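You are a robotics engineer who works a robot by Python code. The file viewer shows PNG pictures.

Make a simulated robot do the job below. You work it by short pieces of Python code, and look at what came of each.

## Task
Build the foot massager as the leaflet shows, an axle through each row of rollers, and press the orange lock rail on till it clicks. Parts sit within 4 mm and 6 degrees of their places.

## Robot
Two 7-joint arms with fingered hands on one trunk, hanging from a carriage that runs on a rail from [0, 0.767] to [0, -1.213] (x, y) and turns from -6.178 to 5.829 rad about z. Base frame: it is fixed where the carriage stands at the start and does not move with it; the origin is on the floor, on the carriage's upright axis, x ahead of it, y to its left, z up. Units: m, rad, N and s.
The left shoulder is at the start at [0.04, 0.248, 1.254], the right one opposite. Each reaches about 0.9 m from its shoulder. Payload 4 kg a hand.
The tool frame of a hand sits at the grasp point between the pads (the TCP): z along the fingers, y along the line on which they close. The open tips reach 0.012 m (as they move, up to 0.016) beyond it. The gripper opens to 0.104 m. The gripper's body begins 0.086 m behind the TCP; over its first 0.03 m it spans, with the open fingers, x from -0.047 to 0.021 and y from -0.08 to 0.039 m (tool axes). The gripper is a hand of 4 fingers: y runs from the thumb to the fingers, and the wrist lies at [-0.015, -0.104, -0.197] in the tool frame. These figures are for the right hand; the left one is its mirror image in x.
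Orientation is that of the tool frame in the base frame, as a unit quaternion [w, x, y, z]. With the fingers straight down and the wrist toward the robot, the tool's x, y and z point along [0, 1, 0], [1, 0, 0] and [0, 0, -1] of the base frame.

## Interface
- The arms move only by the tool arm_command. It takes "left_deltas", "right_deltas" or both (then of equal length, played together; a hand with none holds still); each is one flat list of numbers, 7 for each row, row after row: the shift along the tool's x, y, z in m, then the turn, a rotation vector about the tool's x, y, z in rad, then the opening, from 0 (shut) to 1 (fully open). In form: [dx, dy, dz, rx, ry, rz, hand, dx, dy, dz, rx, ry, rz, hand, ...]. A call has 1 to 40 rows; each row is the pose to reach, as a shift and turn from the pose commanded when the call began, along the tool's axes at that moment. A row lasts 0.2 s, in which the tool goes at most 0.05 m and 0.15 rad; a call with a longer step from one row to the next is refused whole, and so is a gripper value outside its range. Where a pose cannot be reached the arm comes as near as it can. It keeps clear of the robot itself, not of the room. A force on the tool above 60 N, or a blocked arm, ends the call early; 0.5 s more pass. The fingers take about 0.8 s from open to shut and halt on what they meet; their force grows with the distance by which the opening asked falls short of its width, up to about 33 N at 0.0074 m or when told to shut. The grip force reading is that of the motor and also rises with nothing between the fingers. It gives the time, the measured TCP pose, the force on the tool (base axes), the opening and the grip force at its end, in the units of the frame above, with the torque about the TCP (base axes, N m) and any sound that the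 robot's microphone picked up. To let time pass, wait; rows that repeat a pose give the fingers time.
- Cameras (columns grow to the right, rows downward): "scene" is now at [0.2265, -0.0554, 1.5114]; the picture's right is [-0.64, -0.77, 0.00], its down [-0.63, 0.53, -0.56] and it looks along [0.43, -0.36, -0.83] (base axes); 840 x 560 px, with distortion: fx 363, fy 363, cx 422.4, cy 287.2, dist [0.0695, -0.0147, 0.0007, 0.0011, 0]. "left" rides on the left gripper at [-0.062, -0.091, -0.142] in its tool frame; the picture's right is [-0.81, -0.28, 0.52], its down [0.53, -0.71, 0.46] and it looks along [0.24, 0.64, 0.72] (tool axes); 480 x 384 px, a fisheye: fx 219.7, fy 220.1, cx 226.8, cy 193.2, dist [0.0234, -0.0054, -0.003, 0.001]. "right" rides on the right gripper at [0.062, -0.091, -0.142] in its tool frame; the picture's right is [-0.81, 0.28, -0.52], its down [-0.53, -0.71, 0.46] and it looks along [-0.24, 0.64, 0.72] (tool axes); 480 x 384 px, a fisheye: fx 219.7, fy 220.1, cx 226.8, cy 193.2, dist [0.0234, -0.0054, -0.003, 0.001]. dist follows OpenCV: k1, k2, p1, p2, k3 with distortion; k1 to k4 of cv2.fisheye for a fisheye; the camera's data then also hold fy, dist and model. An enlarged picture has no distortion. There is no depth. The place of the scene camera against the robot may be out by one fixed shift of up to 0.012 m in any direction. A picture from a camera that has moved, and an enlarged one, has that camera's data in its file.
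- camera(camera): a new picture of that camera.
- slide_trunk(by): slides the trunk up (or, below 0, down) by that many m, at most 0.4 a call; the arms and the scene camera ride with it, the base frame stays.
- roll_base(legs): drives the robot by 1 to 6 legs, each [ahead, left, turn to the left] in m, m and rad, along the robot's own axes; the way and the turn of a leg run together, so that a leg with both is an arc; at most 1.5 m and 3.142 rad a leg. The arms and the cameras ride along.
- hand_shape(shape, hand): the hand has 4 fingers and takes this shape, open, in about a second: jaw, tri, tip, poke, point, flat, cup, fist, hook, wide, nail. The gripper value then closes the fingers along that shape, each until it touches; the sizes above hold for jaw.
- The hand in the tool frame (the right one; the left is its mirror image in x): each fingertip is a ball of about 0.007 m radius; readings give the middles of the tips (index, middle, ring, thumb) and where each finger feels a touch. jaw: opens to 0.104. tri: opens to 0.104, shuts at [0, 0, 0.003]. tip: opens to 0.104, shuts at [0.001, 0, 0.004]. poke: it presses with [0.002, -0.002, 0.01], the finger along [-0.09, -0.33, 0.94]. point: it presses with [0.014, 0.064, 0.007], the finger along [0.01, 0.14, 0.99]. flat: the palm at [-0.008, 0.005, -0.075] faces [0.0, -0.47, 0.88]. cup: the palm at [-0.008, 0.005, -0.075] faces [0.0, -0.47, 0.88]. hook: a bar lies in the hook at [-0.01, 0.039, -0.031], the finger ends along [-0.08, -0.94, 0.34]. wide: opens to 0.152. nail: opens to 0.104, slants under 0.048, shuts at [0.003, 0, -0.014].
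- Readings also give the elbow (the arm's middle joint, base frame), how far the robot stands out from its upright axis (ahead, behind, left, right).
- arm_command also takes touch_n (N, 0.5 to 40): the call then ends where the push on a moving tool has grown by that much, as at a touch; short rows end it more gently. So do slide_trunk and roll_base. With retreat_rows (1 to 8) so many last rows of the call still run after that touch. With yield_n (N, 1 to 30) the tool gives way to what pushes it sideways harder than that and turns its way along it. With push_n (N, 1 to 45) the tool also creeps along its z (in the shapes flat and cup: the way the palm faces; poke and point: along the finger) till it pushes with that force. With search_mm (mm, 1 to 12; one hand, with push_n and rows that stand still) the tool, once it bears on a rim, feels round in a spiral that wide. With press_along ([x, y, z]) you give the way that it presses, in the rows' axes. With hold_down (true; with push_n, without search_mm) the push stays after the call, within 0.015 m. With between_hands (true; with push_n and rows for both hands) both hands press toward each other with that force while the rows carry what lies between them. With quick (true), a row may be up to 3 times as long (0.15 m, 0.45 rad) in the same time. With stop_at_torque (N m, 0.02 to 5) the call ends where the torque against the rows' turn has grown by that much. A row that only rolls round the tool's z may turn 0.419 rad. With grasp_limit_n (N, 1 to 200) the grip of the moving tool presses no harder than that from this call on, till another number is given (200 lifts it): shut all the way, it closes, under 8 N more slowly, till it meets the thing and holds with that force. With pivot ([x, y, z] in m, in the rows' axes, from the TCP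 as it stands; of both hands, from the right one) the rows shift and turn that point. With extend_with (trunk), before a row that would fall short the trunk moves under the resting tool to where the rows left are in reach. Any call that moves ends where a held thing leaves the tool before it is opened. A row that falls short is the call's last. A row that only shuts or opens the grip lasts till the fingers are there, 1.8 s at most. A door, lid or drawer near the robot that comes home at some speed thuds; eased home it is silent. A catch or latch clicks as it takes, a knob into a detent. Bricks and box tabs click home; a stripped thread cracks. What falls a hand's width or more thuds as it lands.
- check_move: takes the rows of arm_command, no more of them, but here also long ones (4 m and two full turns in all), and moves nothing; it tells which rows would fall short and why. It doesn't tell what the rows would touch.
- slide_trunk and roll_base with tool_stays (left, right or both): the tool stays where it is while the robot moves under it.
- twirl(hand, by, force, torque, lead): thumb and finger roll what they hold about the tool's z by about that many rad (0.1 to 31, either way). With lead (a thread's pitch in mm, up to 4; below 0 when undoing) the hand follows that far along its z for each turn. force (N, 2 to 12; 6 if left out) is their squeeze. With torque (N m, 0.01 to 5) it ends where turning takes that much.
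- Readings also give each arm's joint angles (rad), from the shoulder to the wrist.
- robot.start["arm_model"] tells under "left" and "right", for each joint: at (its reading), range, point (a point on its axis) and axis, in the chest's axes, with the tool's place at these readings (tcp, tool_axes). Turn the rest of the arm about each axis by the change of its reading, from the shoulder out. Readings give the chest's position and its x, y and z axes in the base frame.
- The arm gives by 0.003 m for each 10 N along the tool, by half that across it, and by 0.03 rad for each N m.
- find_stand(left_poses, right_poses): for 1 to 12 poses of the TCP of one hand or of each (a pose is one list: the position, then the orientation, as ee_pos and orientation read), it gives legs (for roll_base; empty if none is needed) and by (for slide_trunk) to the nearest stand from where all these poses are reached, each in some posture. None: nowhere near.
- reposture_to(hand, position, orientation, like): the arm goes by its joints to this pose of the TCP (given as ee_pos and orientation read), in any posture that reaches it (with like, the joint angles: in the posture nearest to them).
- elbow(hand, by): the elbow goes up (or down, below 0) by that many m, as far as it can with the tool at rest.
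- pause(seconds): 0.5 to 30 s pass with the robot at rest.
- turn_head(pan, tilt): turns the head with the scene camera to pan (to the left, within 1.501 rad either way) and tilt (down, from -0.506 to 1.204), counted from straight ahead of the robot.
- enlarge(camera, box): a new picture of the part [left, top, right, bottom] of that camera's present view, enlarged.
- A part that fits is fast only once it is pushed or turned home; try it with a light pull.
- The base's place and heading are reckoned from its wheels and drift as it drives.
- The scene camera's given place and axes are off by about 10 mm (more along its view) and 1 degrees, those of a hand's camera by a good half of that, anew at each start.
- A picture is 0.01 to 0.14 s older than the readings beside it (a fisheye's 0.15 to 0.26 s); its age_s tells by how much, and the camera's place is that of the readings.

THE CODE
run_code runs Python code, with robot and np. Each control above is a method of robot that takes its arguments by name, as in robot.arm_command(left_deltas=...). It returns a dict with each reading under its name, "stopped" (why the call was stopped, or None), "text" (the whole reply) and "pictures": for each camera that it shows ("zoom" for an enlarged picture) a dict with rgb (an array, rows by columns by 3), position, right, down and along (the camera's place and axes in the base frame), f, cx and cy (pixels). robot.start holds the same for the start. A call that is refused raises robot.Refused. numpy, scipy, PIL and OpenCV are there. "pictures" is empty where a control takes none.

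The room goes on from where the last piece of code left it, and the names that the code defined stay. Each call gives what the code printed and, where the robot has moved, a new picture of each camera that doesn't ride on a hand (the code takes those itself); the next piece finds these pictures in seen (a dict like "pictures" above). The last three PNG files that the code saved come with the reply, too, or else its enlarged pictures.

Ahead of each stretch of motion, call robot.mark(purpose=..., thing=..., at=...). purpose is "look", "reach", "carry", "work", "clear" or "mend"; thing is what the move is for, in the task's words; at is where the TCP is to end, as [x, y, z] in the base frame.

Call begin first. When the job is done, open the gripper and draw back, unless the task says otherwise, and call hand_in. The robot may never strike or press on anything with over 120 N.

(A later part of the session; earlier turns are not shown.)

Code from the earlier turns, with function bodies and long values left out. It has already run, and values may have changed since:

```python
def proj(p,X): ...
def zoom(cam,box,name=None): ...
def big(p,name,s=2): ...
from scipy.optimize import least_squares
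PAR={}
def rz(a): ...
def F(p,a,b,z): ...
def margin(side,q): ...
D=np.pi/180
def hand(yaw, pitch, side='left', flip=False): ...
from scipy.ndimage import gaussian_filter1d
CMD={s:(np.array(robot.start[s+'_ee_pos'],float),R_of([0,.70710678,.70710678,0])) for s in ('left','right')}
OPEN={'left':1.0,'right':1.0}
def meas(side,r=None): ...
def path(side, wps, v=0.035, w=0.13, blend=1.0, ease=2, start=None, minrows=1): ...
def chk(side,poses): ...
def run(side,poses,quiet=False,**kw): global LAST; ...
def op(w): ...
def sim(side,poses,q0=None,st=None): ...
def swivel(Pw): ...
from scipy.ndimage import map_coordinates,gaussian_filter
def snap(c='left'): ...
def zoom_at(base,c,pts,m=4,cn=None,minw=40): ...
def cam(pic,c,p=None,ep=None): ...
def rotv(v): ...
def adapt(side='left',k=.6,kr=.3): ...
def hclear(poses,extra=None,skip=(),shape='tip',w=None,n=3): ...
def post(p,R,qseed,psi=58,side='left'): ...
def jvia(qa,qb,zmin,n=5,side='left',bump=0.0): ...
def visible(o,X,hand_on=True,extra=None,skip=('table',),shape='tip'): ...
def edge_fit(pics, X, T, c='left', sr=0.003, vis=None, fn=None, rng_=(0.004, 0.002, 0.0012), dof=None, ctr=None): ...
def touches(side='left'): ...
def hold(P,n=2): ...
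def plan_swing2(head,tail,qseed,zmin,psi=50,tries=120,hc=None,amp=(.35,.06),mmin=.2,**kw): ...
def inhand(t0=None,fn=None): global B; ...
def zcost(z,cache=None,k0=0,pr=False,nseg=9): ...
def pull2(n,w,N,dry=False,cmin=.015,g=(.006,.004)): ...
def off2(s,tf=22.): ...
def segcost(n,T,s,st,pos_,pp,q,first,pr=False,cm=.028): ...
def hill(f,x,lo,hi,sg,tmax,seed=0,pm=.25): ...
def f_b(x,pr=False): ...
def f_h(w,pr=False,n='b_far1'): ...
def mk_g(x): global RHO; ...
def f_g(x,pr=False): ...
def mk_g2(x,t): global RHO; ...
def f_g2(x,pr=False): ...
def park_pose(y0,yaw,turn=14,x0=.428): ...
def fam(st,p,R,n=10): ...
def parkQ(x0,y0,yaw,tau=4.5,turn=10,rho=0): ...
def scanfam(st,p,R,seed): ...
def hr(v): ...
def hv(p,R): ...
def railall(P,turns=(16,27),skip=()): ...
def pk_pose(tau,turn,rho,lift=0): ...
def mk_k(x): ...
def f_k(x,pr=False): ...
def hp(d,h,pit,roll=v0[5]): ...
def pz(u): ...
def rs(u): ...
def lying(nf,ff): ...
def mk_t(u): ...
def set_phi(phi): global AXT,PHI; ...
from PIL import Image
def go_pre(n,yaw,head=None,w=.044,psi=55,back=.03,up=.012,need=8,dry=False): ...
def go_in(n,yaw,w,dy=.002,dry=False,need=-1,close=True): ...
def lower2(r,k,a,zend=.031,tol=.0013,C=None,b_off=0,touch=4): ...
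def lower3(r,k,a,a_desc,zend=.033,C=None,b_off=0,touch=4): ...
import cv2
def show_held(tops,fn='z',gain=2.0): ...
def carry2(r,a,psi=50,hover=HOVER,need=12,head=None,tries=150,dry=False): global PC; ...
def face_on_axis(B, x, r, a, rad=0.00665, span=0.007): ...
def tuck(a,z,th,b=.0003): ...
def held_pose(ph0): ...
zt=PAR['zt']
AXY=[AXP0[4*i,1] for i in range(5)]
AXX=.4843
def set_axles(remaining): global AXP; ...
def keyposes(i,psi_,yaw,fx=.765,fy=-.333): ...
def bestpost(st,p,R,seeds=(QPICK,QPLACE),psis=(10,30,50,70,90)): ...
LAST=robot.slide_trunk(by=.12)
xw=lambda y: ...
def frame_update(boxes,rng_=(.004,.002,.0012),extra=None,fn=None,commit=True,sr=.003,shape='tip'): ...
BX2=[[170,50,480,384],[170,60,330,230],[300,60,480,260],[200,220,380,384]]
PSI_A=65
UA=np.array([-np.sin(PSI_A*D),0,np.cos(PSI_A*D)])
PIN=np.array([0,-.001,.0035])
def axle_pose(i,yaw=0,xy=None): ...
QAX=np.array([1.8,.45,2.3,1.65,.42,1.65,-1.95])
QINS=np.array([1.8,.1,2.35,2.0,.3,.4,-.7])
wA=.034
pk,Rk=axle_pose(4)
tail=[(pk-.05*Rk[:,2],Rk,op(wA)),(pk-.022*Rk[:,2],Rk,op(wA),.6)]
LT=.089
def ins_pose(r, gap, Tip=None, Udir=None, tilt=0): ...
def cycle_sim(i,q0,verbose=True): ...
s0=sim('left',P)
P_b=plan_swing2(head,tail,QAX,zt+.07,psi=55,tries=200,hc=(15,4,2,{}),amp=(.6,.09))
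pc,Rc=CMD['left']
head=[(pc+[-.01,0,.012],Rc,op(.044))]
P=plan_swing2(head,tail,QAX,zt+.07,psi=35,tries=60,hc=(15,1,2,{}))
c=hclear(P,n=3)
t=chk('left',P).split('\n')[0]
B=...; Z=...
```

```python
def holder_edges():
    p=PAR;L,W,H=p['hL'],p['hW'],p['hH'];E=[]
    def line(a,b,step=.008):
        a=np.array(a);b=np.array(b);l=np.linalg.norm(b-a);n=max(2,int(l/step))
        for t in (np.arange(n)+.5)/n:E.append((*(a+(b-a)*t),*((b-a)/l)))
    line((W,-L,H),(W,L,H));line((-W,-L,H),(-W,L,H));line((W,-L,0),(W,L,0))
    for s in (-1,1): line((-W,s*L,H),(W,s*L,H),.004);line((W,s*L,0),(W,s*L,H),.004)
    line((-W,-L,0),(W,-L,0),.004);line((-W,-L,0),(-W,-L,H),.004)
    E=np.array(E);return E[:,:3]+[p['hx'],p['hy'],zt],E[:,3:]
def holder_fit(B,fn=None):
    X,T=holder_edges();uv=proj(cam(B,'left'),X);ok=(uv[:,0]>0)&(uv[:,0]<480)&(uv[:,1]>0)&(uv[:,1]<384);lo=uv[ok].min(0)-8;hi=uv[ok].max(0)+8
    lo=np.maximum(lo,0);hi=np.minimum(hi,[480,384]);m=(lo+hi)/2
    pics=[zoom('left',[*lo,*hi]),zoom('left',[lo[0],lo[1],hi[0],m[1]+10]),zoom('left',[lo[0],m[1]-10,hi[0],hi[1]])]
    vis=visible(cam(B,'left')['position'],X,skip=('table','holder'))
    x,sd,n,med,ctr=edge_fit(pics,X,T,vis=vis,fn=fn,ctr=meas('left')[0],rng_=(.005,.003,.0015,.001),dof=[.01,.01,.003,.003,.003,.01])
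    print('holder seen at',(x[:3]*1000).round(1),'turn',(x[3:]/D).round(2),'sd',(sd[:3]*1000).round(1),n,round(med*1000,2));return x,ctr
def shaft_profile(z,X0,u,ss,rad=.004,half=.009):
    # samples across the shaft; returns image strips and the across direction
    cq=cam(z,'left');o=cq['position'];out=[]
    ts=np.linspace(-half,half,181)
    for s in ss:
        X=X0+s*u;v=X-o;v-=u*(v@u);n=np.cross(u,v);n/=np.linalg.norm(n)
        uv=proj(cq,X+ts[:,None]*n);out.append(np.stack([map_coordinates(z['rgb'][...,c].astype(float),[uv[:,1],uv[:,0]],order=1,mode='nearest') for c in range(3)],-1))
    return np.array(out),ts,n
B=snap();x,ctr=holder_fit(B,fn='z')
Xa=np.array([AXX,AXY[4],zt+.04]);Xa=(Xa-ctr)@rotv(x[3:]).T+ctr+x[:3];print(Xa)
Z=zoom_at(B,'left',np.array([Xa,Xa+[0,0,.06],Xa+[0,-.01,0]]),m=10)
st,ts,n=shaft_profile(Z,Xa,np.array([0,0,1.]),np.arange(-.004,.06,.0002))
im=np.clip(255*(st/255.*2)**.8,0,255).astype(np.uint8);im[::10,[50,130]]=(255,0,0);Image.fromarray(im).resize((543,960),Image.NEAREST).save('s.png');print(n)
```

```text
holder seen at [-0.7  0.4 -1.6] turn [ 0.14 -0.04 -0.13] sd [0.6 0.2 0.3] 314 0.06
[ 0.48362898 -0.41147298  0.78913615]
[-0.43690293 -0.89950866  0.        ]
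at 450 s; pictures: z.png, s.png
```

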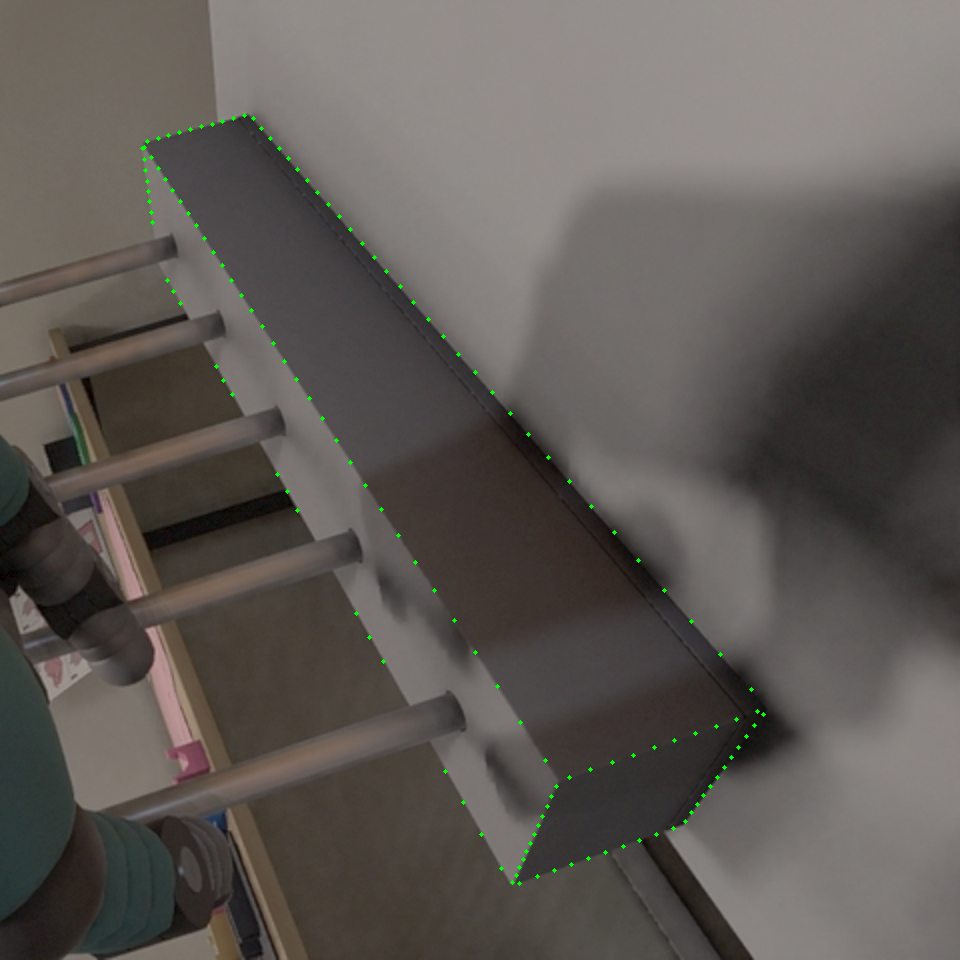

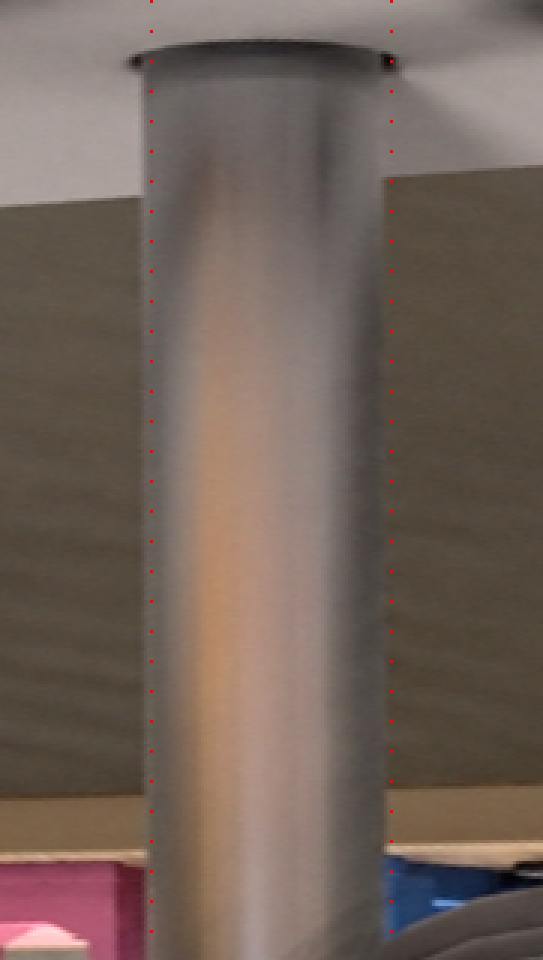

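```python
def axle_in(i,Xa,force=14,dz=0):
    pk,Rk=axle_pose(i,xy=Xa[:2]);pk=pk+.0005*Rk[:,2]+[0,0,dz];p,R=meas('left');pc,Rc=CMD['left'];e=p-pc
    P=path('left',[(pk-.6*e,Rk,op(wA))],v=.009,blend=.6)
    if not run('left',hold(P,1)): return False
    p,R=meas('left');print('shaft in tool',(R.T@(np.array([*Xa[:2],(p+R@PIN)[2]])-p)*1000).round(1))
    pc,Rc=CMD['left'];run('left',[(pc,Rc,0.)],grasp_limit_n=force);print(LAST['left_fingertips']);return True
axle_in(4,np.array([.4837,-.4113]),dz=-.0016)
B=snap();big(B,'l');x,ctr=holder_fit(B)
Xa=np.array([AXX,AXY[4],zt+.04]);Xa=(Xa-ctr)@rotv(x[3:]).T+ctr+x[:3];print(Xa)
Z=zoom_at(B,'left',np.array([Xa,Xa+[0,0,.06],Xa+[0,-.01,0]]),m=14);Image.fromarray(np.clip(255*(Z['rgb']/255.*2)**.8,0,255).astype(np.uint8)).resize((900,900),Image.LANCZOS).save('z.png')
zoom('scene',[345,385,420,470],'s');
```

```text
t451.3 stop=None pos=[ 0.4868 -0.4102  0.8465] err=[0.4 1.  1.6] rerr=[-0.2 -0.1 -0. ] F=[-1.3, 0.5, -0.3] w=0.0326 g=0.1 q=[2.026, 0.677, 2.44, 1.62, 0.105, 1.569, -1.663] el=[0.4729, -0.5206, 1.2408] chest=[-0.0006, -0.2642, 1.1572]
    ["left joints allow a turn about the tool's z of: [1.571, -0.698]"]
shaft in tool [-0.  -1.1  3.4]
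t453.2 stop=None pos=[ 0.4865 -0.4105  0.847 ] err=[0.1 0.7 2.1] rerr=[0.  0.1 0. ] F=[-1.8, 0.7, 1.0] w=0.0026 g=14.2 q=[2.026, 0.675, 2.44, 1.62, 0.105, 1.573, -1.662] el=[0.4729, -0.5206, 1.2408] chest=[-0.0007, -0.2643, 1.1573]
    ['left_touch: [[-0.004, 0.0022, 0.0033], -, -, [-0.0012, -0.0045, 0.0006]]', "left joints allow a turn about the tool's z of: [1.571, -0.698]"]
[[-0.0028, 0.0061, 0.0038], [0.0093, -0.004, -0.0526], [0.0245, -0.0071, -0.0606], [-0.0002, -0.0107, 0.0017]]
holder seen at [0.1 0.3 0.8] turn [ 0.23 -0.03 -0.15] sd [0.5 0.2 0.3] 312 0.06
[ 0.48437924 -0.41154117  0.79160908]
at 453 s; pictures: scene, l.png, z.png, s.png
```

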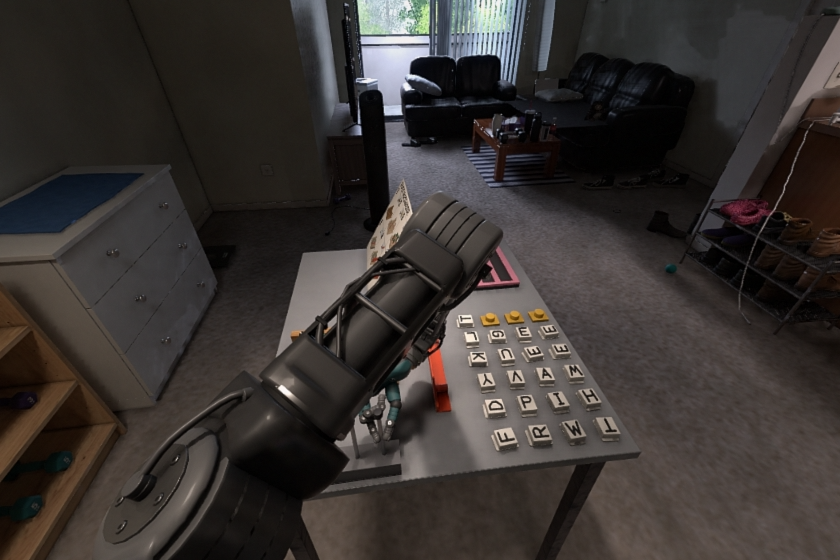

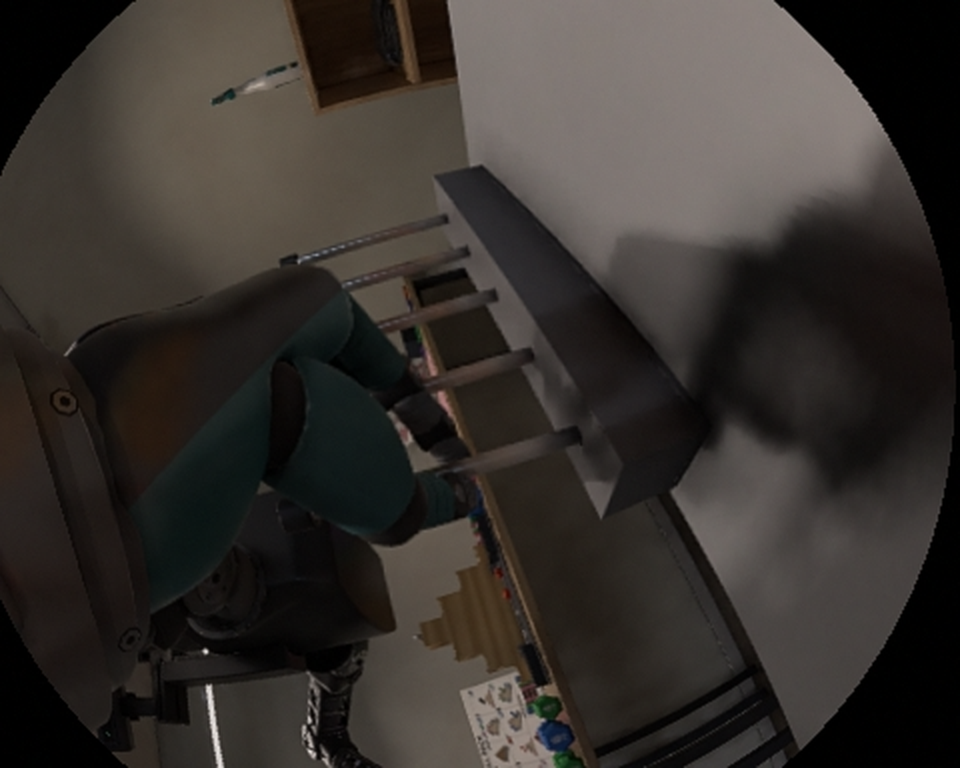

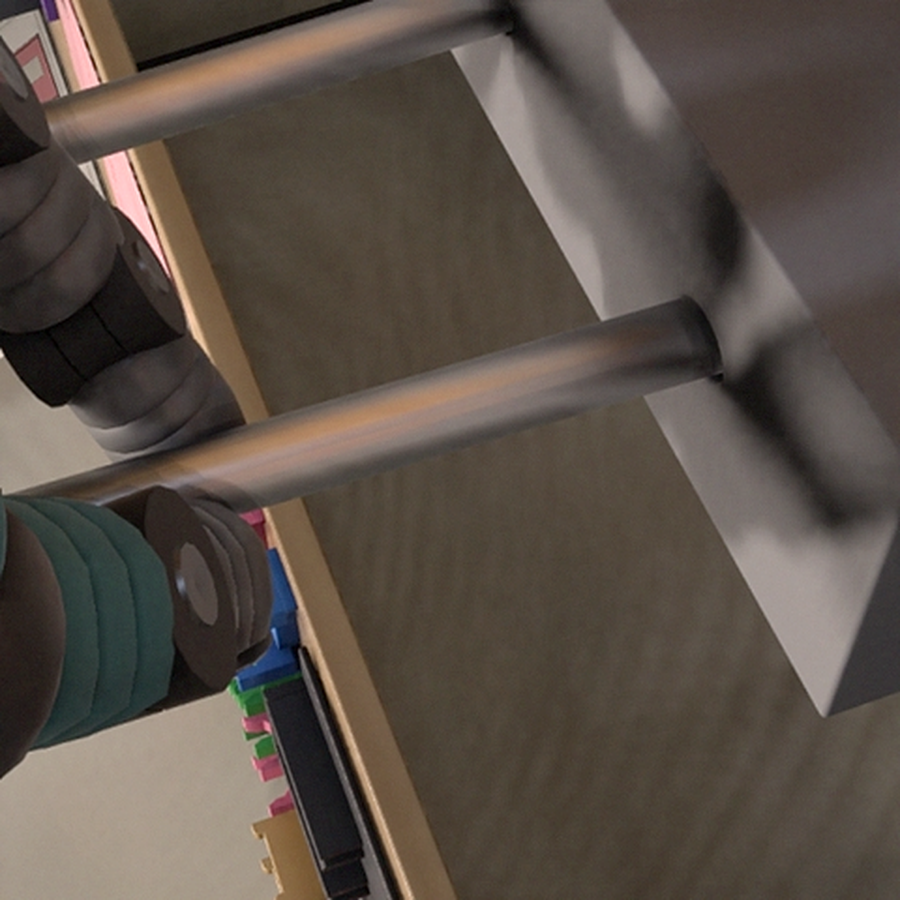

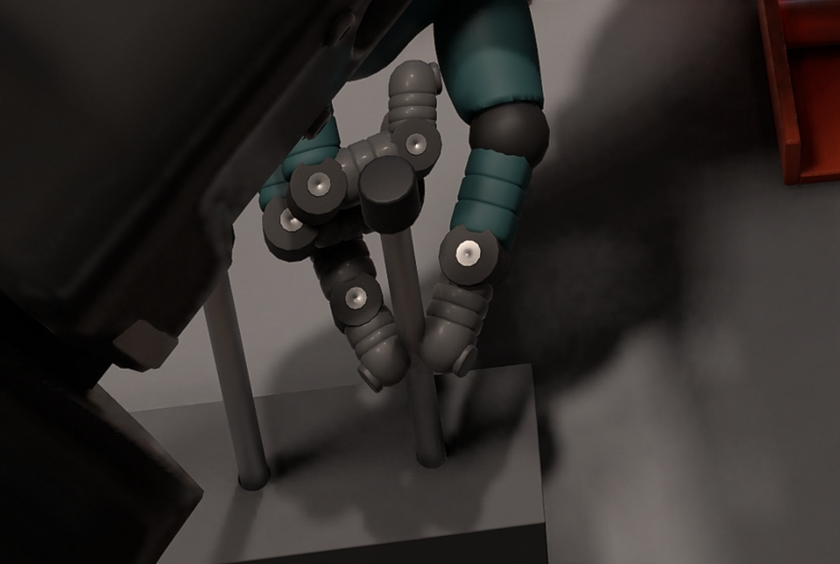

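```python
adapt(k=.7,kr=.5)
pc,Rc=CMD['left'];p,R=meas('left');GA=dict(p0=p.copy(),R0=R.copy(),Xa=Xa.copy())
ps,Rs=ins_pose(5,.006)
robot.mark(purpose='carry',thing='axle to row 5',at=ps.tolist())
P=path('left',[(pc+[0,0,.055],Rc)],v=.009,blend=.6)
ok=run('left',hold(P,3),touch_n=8);print(LAST['left_fingertips'],LAST.get('left_mean force'),LAST['left_torque'])
B=snap();big(B,'l');p,R=meas('left')
Z=zoom_at(B,'left',np.array([p+R@PIN,p+R@(PIN+.095*UA),p+R@(PIN+.095*UA)+[0,.01,0],p+R@(PIN+.095*UA)-[0,.01,0]]),m=8);Image.fromarray(np.clip(255*(Z['rgb']/255.*2)**.8,0,255).astype(np.uint8)).resize((900,900),Image.LANCZOS).save('z.png')
zoom('scene',[335,365,425,470],'s');
```

```text
t456.2 stop=None pos=[ 0.4868 -0.4091  0.8993] err=[ 0.3  1.6 -2.1] rerr=[-0.2 -0.1 -0. ] F=[0.7, 0.0, -0.7] w=0.0025 g=14.2 q=[2.175, 0.597, 2.32, 1.71, 0.077, 1.621, -1.688] el=[0.4545, -0.5164, 1.2867] chest=[-0.0007, -0.2642, 1.1572]
    ['left_touch: [[-0.0015, 0.0026, 0.0031], -, -, [-0.0013, -0.0058, 0.0021]]', "left joints allow a turn about the tool's z of: [1.571, -0.698]"]
[[-0.0014, 0.0057, 0.0038], [0.0092, -0.0044, -0.0582], [0.0252, -0.0037, -0.0662], [-0.0002, -0.0107, 0.0017]] [0.02, 0.09, -0.54] [0.01, 0.01, -0.03]
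at 456 s; pictures: scene, l.png, z.png, s.png
```

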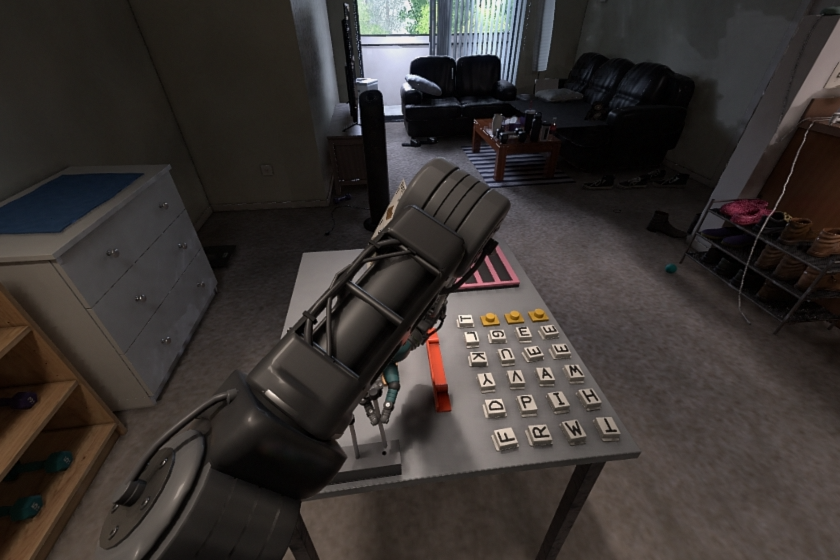

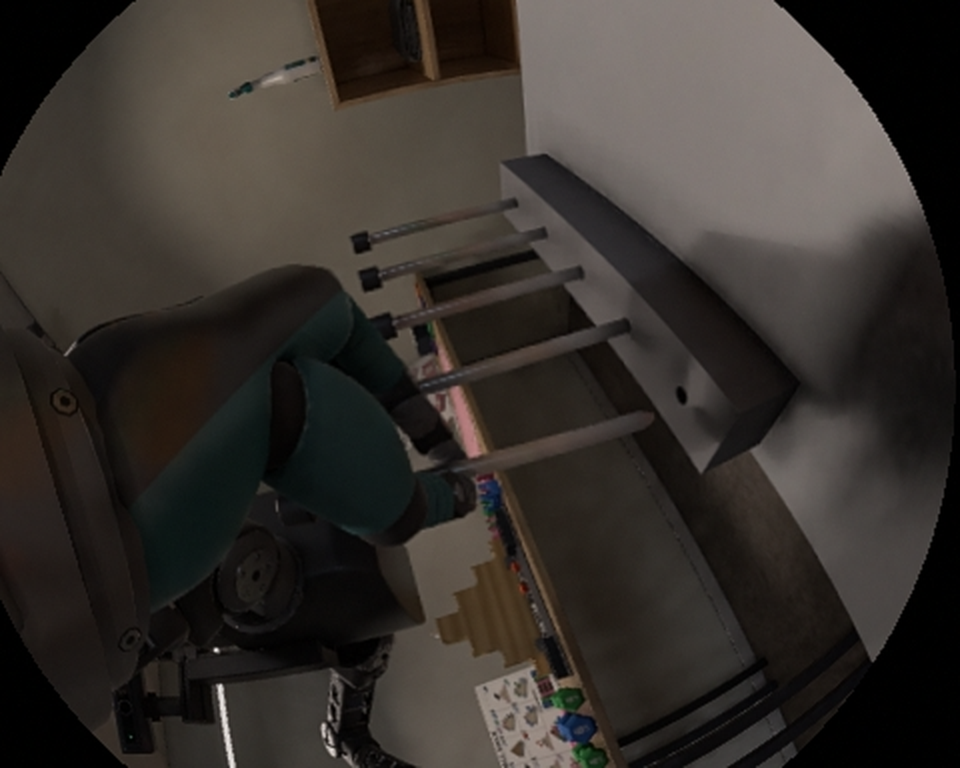

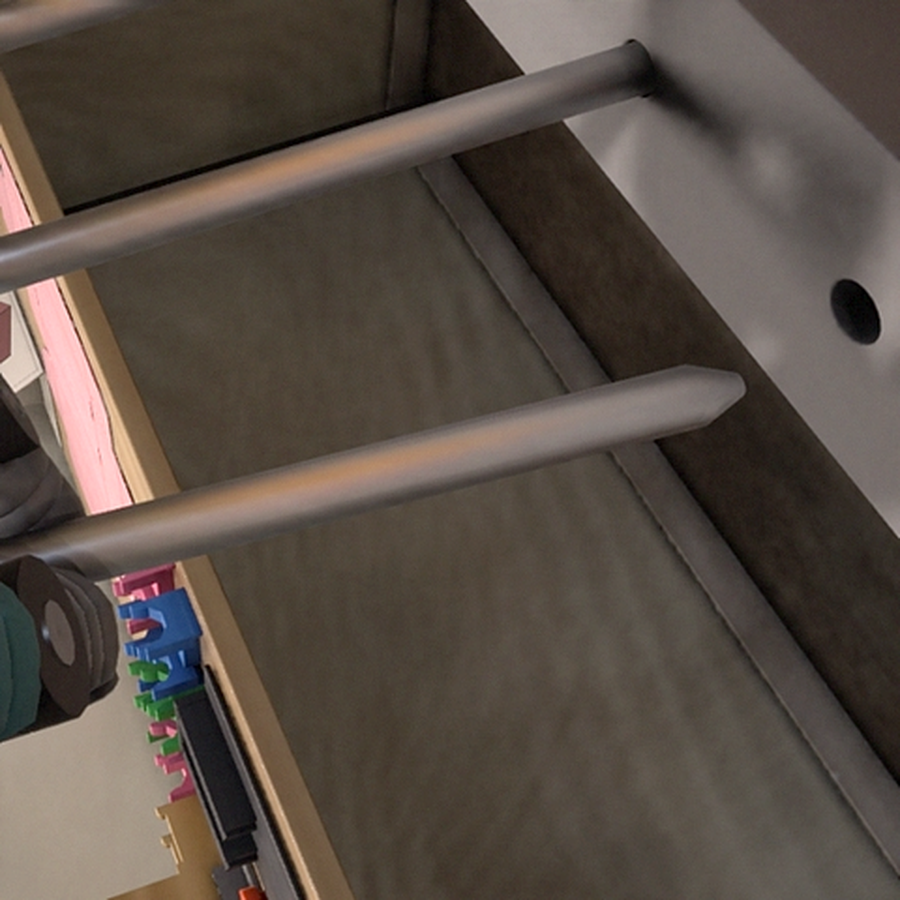

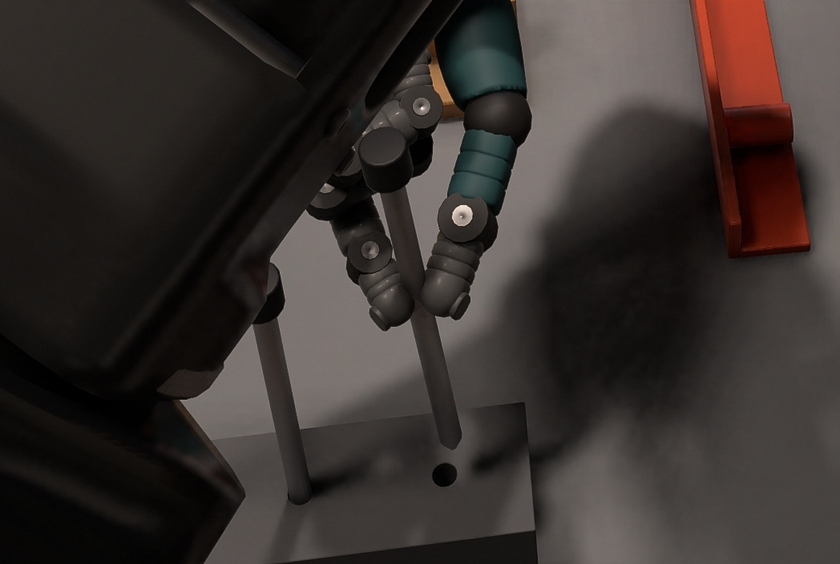

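```python
AXM=dict(r=.004,r0=.0017,lc=.007)
def ax_sil(o,T,u,ss):
    # silhouette points of the axle (tip T, u toward the tip) at distances ss from the tip; returns points, outward normals
    X=T-ss[:,None]*u;v=X-o;v=v-(v@u)[:,None]*u;d=np.linalg.norm(v,axis=1);v/=d[:,None];n=np.cross(u,v);r=np.interp(ss,[0,AXM['lc']],[AXM['r0'],AXM['r']])
    k=(r/d)[:,None];out=[];nn=[]
    for sg in (1,-1): out.append(X+r[:,None]*(sg*n*np.sqrt(1-k*k)-v*k));nn.append(sg*n)
    return np.concatenate(out),np.concatenate(nn)
def grad_across(im,cq,X,N,ts,u=None):
    P=X[:,None]+ts[None,:,None]*N[:,None];g=0
    for dd in ((-.0004,0,.0004) if u is not None else (0,)):
        uv=proj(cq,(P+(dd*u if u is not None else 0)).reshape(-1,3));g=g+np.stack([map_coordinates(im[...,c],[uv[:,1],uv[:,0]],order=1,mode='nearest') for c in range(3)],-1).reshape(len(X),len(ts),3)
    g=np.gradient(g/(3 if u is not None else 1),axis=1)/(ts[1]-ts[0])*1e-4;return np.linalg.norm(g,axis=-1)
def ax_coarse(z,c,T,u,s0,s1,span=.012,span1=.004):
    cq=cam(z,c);o=cq['position'];im=gaussian_filter(np.log(z['rgb'].astype(float)+12),(.8,.8,0));ss=np.linspace(s0,s1,50)
    X=T-ss[:,None]*u;v=X-o;v=v-(v@u)[:,None]*u;n=np.cross(u,v/np.linalg.norm(v,axis=1)[:,None]);ts=np.arange(-.02,.02,.0001);g=np.minimum(grad_across(im,cq,X,n,ts,u),.05)
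    g=g-gaussian_filter1d(g,5,axis=1);best=(-9,);f=(s1-ss)/(s1-s0)
    for t0 in np.arange(-span,span,.0001):
        for t1 in np.arange(-span1,span1,.0001):
            j=np.round((t0*f+t1*(1-f)+.02)/.0001).astype(int);sc=g[np.arange(50),j-40].mean()+g[np.arange(50),j+40].mean()
            if sc>best[0]:best=(sc,t0,t1)
    A=X[0]+best[1]*n[0];Bq=X[-1]+best[2]*n[-1];u2=(A-Bq)/np.linalg.norm(A-Bq);return A+s0*u2,u2,best
def ax_edges(z,c,T,u,ss,rr):
    cq=cam(z,c);im=gaussian_filter(np.log(z['rgb'].astype(float)+12),(.8,.8,0));X,N=ax_sil(cq['position'],T,u,ss);ts=np.linspace(-rr,rr,31);g=grad_across(im,cq,X,N,ts,u)
    w=np.maximum(g-.6*g.max(1,keepdims=True),0);t=(w*ts).sum(1)/np.maximum(w.sum(1),1e-9);j=g.argmax(1);ok=(j>1)&(j<29)&(g.max(1)>.012)
    d=X+t[:,None]*N-cq['position'];return cq['position'],(d/np.linalg.norm(d,axis=1)[:,None])[ok],np.minimum(g.max(1)/.04,1)[ok]
def ax_res(T,u,o,d):
    # distance of rays from the axle's surface
    m=np.cross(d,u);mn=np.linalg.norm(m,axis=1);dist=np.abs((T-o)@(m/mn[:,None]).T);w=o-T;b=d@u;s=-((w@u)-b*(d@w))/(1-b*b)
    return dist-np.interp(s,[-.004,0,AXM['lc']],[AXM['r0']-.0013,AXM['r0'],AXM['r']])
def ax_tip_scan(z,c,T,u,span=.012):
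    cq=cam(z,c);im=gaussian_filter(np.log(z['rgb'].astype(float)+12),(.8,.8,0));sc=[];ds=np.arange(-span,span,.0002)
    for d_ in ds:
        X,N=ax_sil(cq['position'],T+d_*u,u,np.linspace(.0007,.0063,10));sc.append(np.minimum(grad_across(im,cq,X,N,np.array([-.0001,0,.0001]))[:,1],.08).mean())
    sc=gaussian_filter1d(np.array(sc),1);return ds[sc.argmax()],sc.max()
def draw_ax(z,c,T,u,fn,smax=.09,gain=2,extra=None):
    cq=cam(z,c);im=cv2.resize(np.clip(255*(z['rgb']/255.*gain)**.8,0,255).astype(np.uint8),None,fx=2,fy=2,interpolation=cv2.INTER_CUBIC);X,_=ax_sil(cq['position'],T,u,np.r_[np.arange(0,.008,.001),np.arange(.01,smax,.004)])
    for a,b in proj(cq,X)*2+.5: cv2.circle(im,(int(round(a)),int(round(b))),1,(255,0,0),-1)
    if extra is not None:
        for a,b in proj(cq,extra)*2+.5: cv2.circle(im,(int(round(a)),int(round(b))),1,(0,255,255),-1)
    Image.fromarray(im).save(fn+'.png')
def pinch_pt():
    tt=np.array(touches());return tt.mean(0)
print(touches())
p,R=meas('left');T=p+R@(PIN+.089*UA);u=R@UA
Z=zoom_at(B,'left',np.array([p+R@PIN,p+R@(PIN+.098*UA),p+R@(PIN+.095*UA)+[0,.012,0],p+R@(PIN+.095*UA)-[0,.012,0]]),m=6)
T,u,b=ax_coarse(Z,'left',T,u,.016,.076);print(b)
d_,sc=ax_tip_scan(Z,'left',T,u);print(d_,sc);T=T+d_*u
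draw_ax(Z,'left',T,u,'z')
```

```text
[array([-0.0015,  0.0026,  0.0031]), array([-0.0013, -0.0058,  0.0021])]
(np.float64(0.024364916820880756), np.float64(-0.002600000000000057), np.float64(0.0012999999999999904))
0.0012000000000000344 0.07433667642329787
at 456 s; pictures: z.png
```

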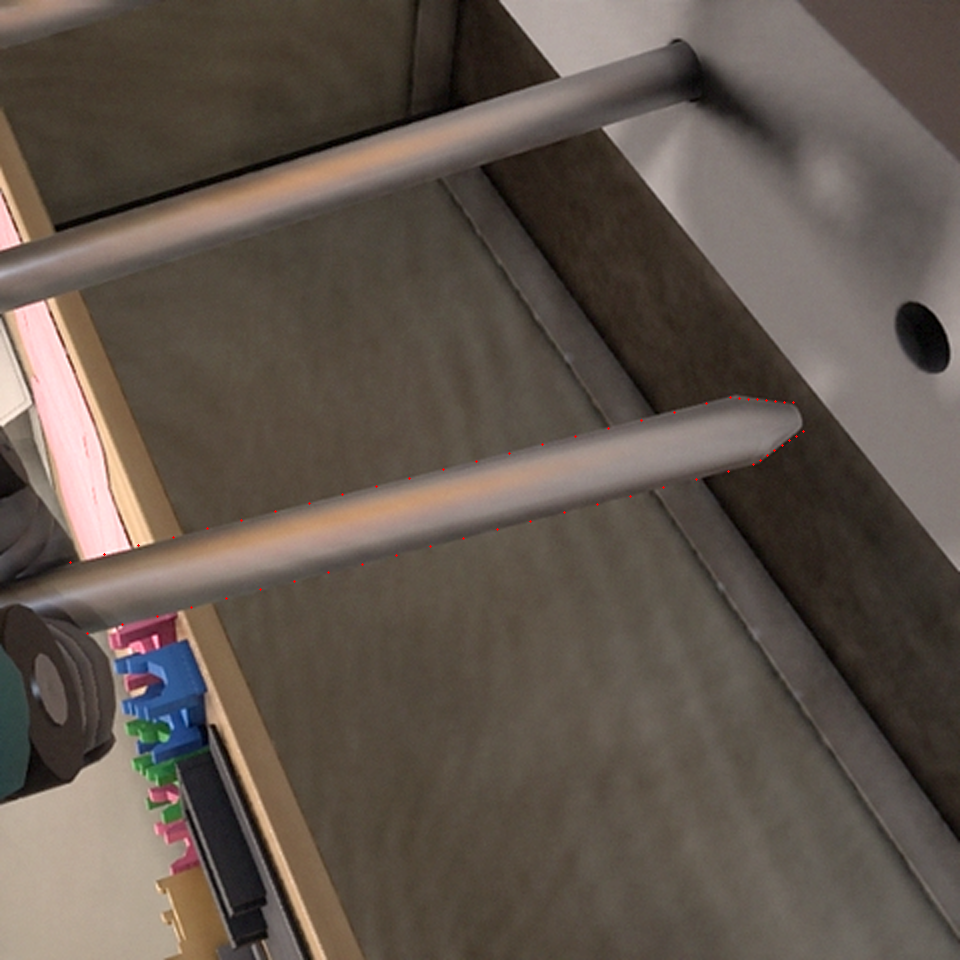

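```python
def ax_fit(T,u,pics,pin=None,Lp=None,sL=.001,spin=.0008,uprior=None,su=.05,smax=.078,rrs=(.0008,.0005,.0004),extra=None,sig=.00012):
    ss=np.r_[np.linspace(.001,.006,8),np.linspace(.0085,smax,60)]
    for rr in rrs:
        E=[]
        for z in pics:
            uv=proj(cam(z,'left'),T-ss[:,None]*u);ok=(uv>20).all(1)&(uv[:,0]<z['rgb'].shape[1]-20)&(uv[:,1]<z['rgb'].shape[0]-20)
            if ok.sum()>3:E.append(ax_edges(z,'left',T,u,ss[ok],rr))
        e1=np.cross(u,[0,1,0.1]);e1/=np.linalg.norm(e1);e2=np.cross(u,e1)
        def f(x):
            T2=T+x[:3];u2=u+x[3]*e1+x[4]*e2;u2/=np.linalg.norm(u2);r=[w*(ax_res(T2,u2,o,d)-x[5])/sig/3 for o,d,w in E];r.append([x[5]/.00003])
            if pin is not None:
                v=pin-T2;L=-v@u2;r.append((v+L*u2)/spin)
                if Lp: r.append([(L-Lp)/sL])
            if uprior is not None: r.append((u2-uprior)/su)
            if extra: r.append(extra(T2,u2))
            return np.concatenate(r)
        r=least_squares(f,np.zeros(6),loss='soft_l1',f_scale=.5,x_scale=[.001]*3+[.01]*2+[.0001]);T=T+r.x[:3];u=u+r.x[3]*e1+r.x[4]*e2;u/=np.linalg.norm(u)
    cov=np.linalg.inv(r.jac.T@r.jac);return T,u,np.sqrt(np.diag(cov))[:3],r.x[5],float(np.median(np.abs(np.concatenate([ax_res(T,u,o,d) for o,d,w in E]))))
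def ax_pics(B,T,u): return [zoom_at(B,'left',np.array([T+.004*u,T-.044*u]),m=12),zoom_at(B,'left',np.array([T-.036*u,T-.085*u]),m=12)]
def rep(T,u,pin,name=''):
    p,R=meas('left');L=(T-pin)@u;ut=R.T@u
    print(name,'tip(tool)',(R.T@(T-p)*1000).round(1),'psi',round(np.degrees(np.arctan2(-ut[0],ut[2])),2),'yaw',round(np.degrees(np.arcsin(ut[1])),2),'L',round(L*1000,1),'pin off',(R.T@(T-L*u-pin)*1000).round(1))
pics=ax_pics(B,T,u);pin=p+R@pinch_pt()
T1,u1,sd,db,med=ax_fit(T,u,pics);rep(T1,u1,pin,'image only');print(sd*1000,db*1000,med*1000)
T2,u2,sd,db,med=ax_fit(T,u,pics,pin=pin);rep(T2,u2,pin,'with pinch');print(sd*1000,db*1000,med*1000,'tip z over table at grip',((GA['p0']+GA['R0']@R.T@(T2-p))[2]-zt)*1000)
S=snap('scene');Zs=zoom('scene',[360,380,400,455]);
x,ctr=holder_fit(B);Xh=np.array([AXX,AXY[4],zt+.0401]);Xh=(Xh-ctr)@rotv(x[3:]).T+ctr+x[:3]
th=np.linspace(0,6.28,24);draw_ax(Zs,'scene0',T2,u2,'s',smax=.15,extra=Xh+.0045*np.c_[np.cos(th),np.sin(th),0*th])
draw_ax(pics[0],'left',T2,u2,'z',smax=.05)
```

```text
image only tip(tool) [-81.2  -2.9  45.8] psi 62.08 yaw -2.36 L 90.7 pin off [0.3 2.4 0.8]
[3.79510497 2.0010436  2.29466346] -0.0022769677546092344 0.048484597727602774
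with pinch tip(tool) [-81.2  -2.7  46.3] psi 61.18 yaw -1.83 L 91.0 pin off [-0.1  1.8 -0.1]
[3.24783409 1.71331368 1.97574295] -0.004773010540294622 0.054437756000087684 tip z over table at grip 3.0085947501345967
holder seen at [1.7 0.1 0.7] turn [ 0.19 -0.04 -0.12] sd [0.5 0.2 0.4] 351 0.06
at 456 s; pictures: s.png, z.png
```

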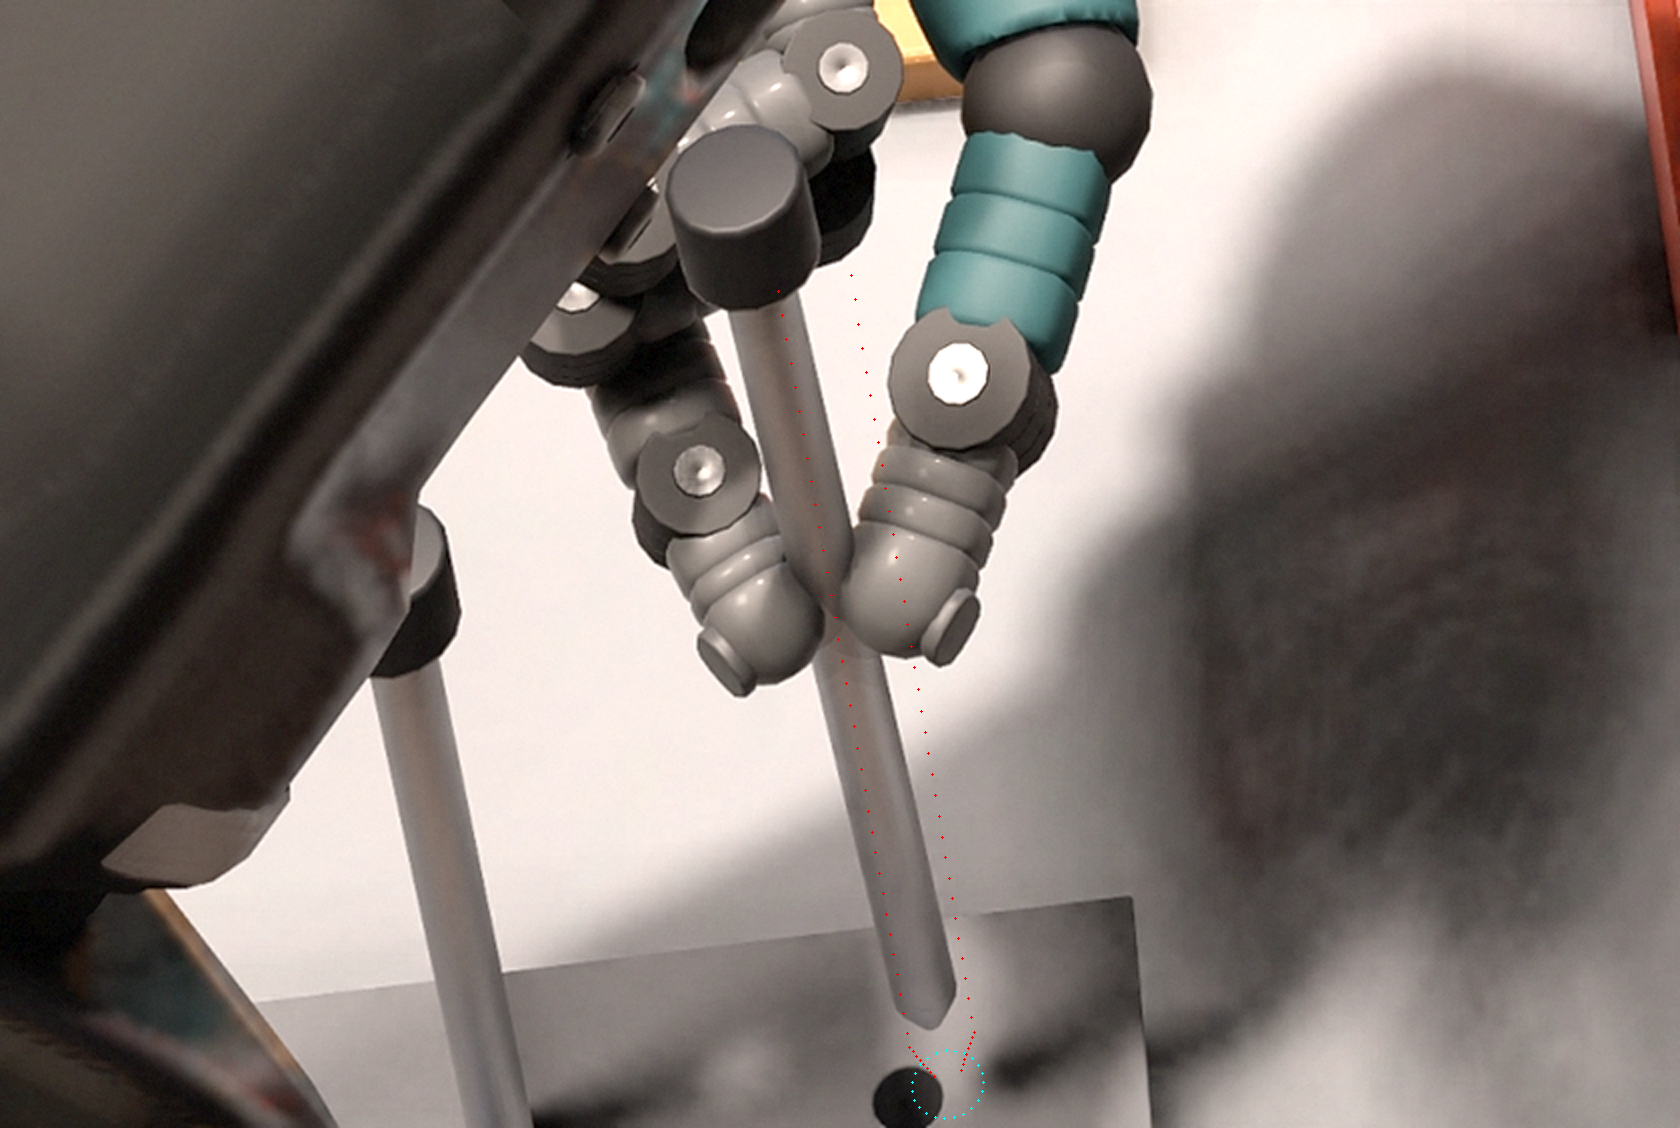

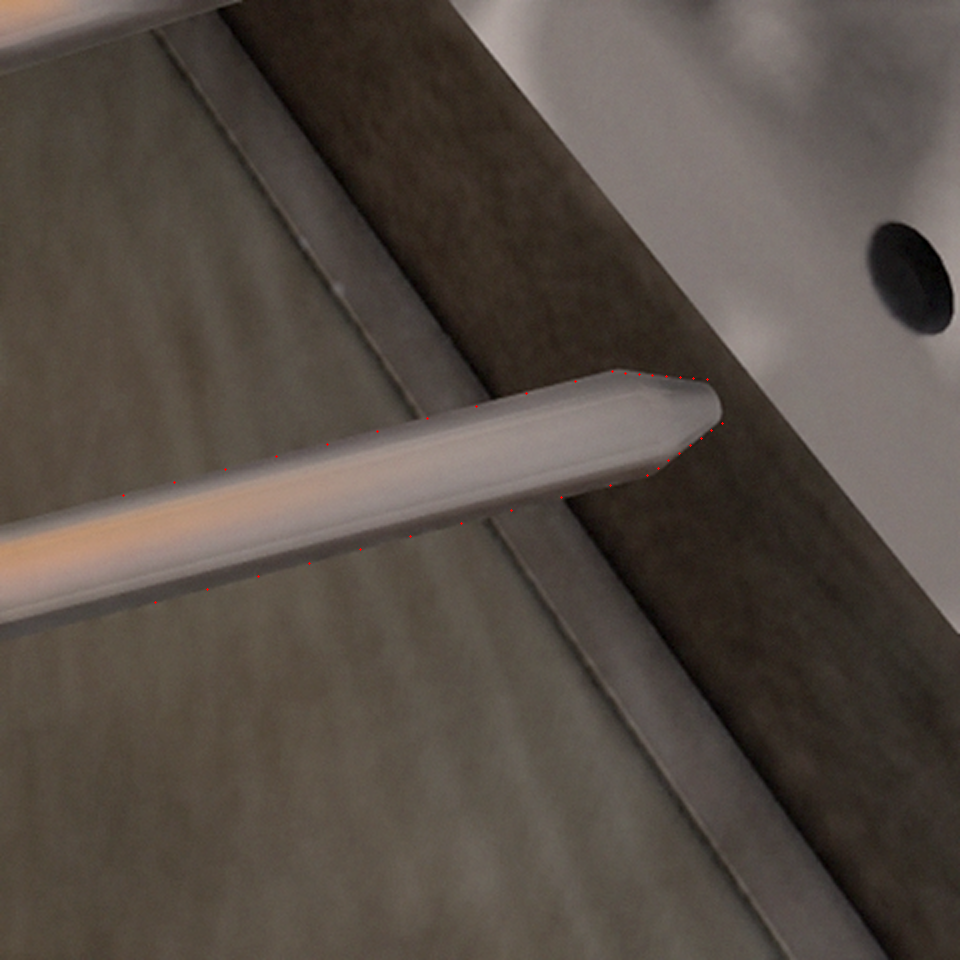

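```python
def dark_blob(z,uv,r=40):
    g=z['rgb'].astype(float).sum(2);u0,v0=int(uv[0]),int(uv[1]);sub=g[max(0,v0-r):v0+r,max(0,u0-r):u0+r];m=sub<(sub.min()+np.median(sub))/2
    from scipy.ndimage import label,center_of_mass
    L,n=label(m);k=L[np.unravel_index(gaussian_filter(sub,3).argmin(),sub.shape)];c=center_of_mass(L==k);return np.array([c[1]+max(0,u0-r),c[0]+max(0,v0-r)])
uvh=dark_blob(Zs,(454,549),r=22) if False else None
Zs=zoom('scene',[362,385,400,460]);cq=cam(Zs,'scene0');uv0=proj(cq,Xh)[0];uvh=dark_blob(Zs,uv0+[-18,7],r=32);print(uv0,uvh)
dep=(Xh-cq['position'])@cq['along'];doff=-((uvh-uv0)[0]*cq['right']+(uvh-uv0)[1]*cq['down'])*dep/cq['f'];print('scene shift',doff*1000)
Zs2=dict(Zs);Zs2['position']=np.array(Zs['position'])+doff
# start: pivot 65 deg, along the hand camera's ray
o=cam(B,'left')['position'];rayT=(T2-o)/np.linalg.norm(T2-o);Tg=T2-.008*rayT;ug=(Tg-pin)/np.linalg.norm(Tg-pin)
Ts,us,b=ax_coarse(Zs2,'scene0',Tg,ug,.012,.145,span=.005,span1=.005);d_,sc=ax_tip_scan(Zs2,'scene0',Ts,us,span=.008);print(b,d_,sc);Ts=Ts+d_*us
ssS=np.r_[np.linspace(.001,.006,8),np.linspace(.009,.07,30),np.linspace(.105,.14,20)]
oS,dS,wS=ax_edges(Zs2,'scene0',Ts,us,ssS,.0008)
T3,u3,sd,db,med=ax_fit(T2,u2,pics,extra=lambda T_,u_:wS*ax_res(T_,u_,oS,dS)/.0004);rep(T3,u3,pin,'stereo');print(sd*1000,med*1000,'tip z over table at grip',((GA['p0']+GA['R0']@R.T@(T3-p))[2]-zt)*1000)
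hd=np.concatenate([(T3-s_*u3)+.00725*np.c_[np.cos(th),np.sin(th),0*th] for s_ in (.148,.160)])
draw_ax(Zs2,'scene0',T3,u3,'s',smax=.15,extra=hd)
```

```text
[465.46547003 504.38851325] [445.40848214 512.88058036]
scene shift [ 0.61299727 -5.18179091  1.69703047]
(np.float64(0.027107278483594364), np.float64(0.0006000000000000146), np.float64(-0.00039999999999998804)) 0.001199999999999984 0.055360300830241814
stereo tip(tool) [-81.6  -6.4  39.2] psi 63.93 yaw -3.55 L 88.2 pin off [-1.1  0.7 -2.2]
[0.15511351 0.07357452 0.48372564] 0.10438086638870583 tip z over table at grip 5.68560390217987
at 456 s; pictures: s.png
```

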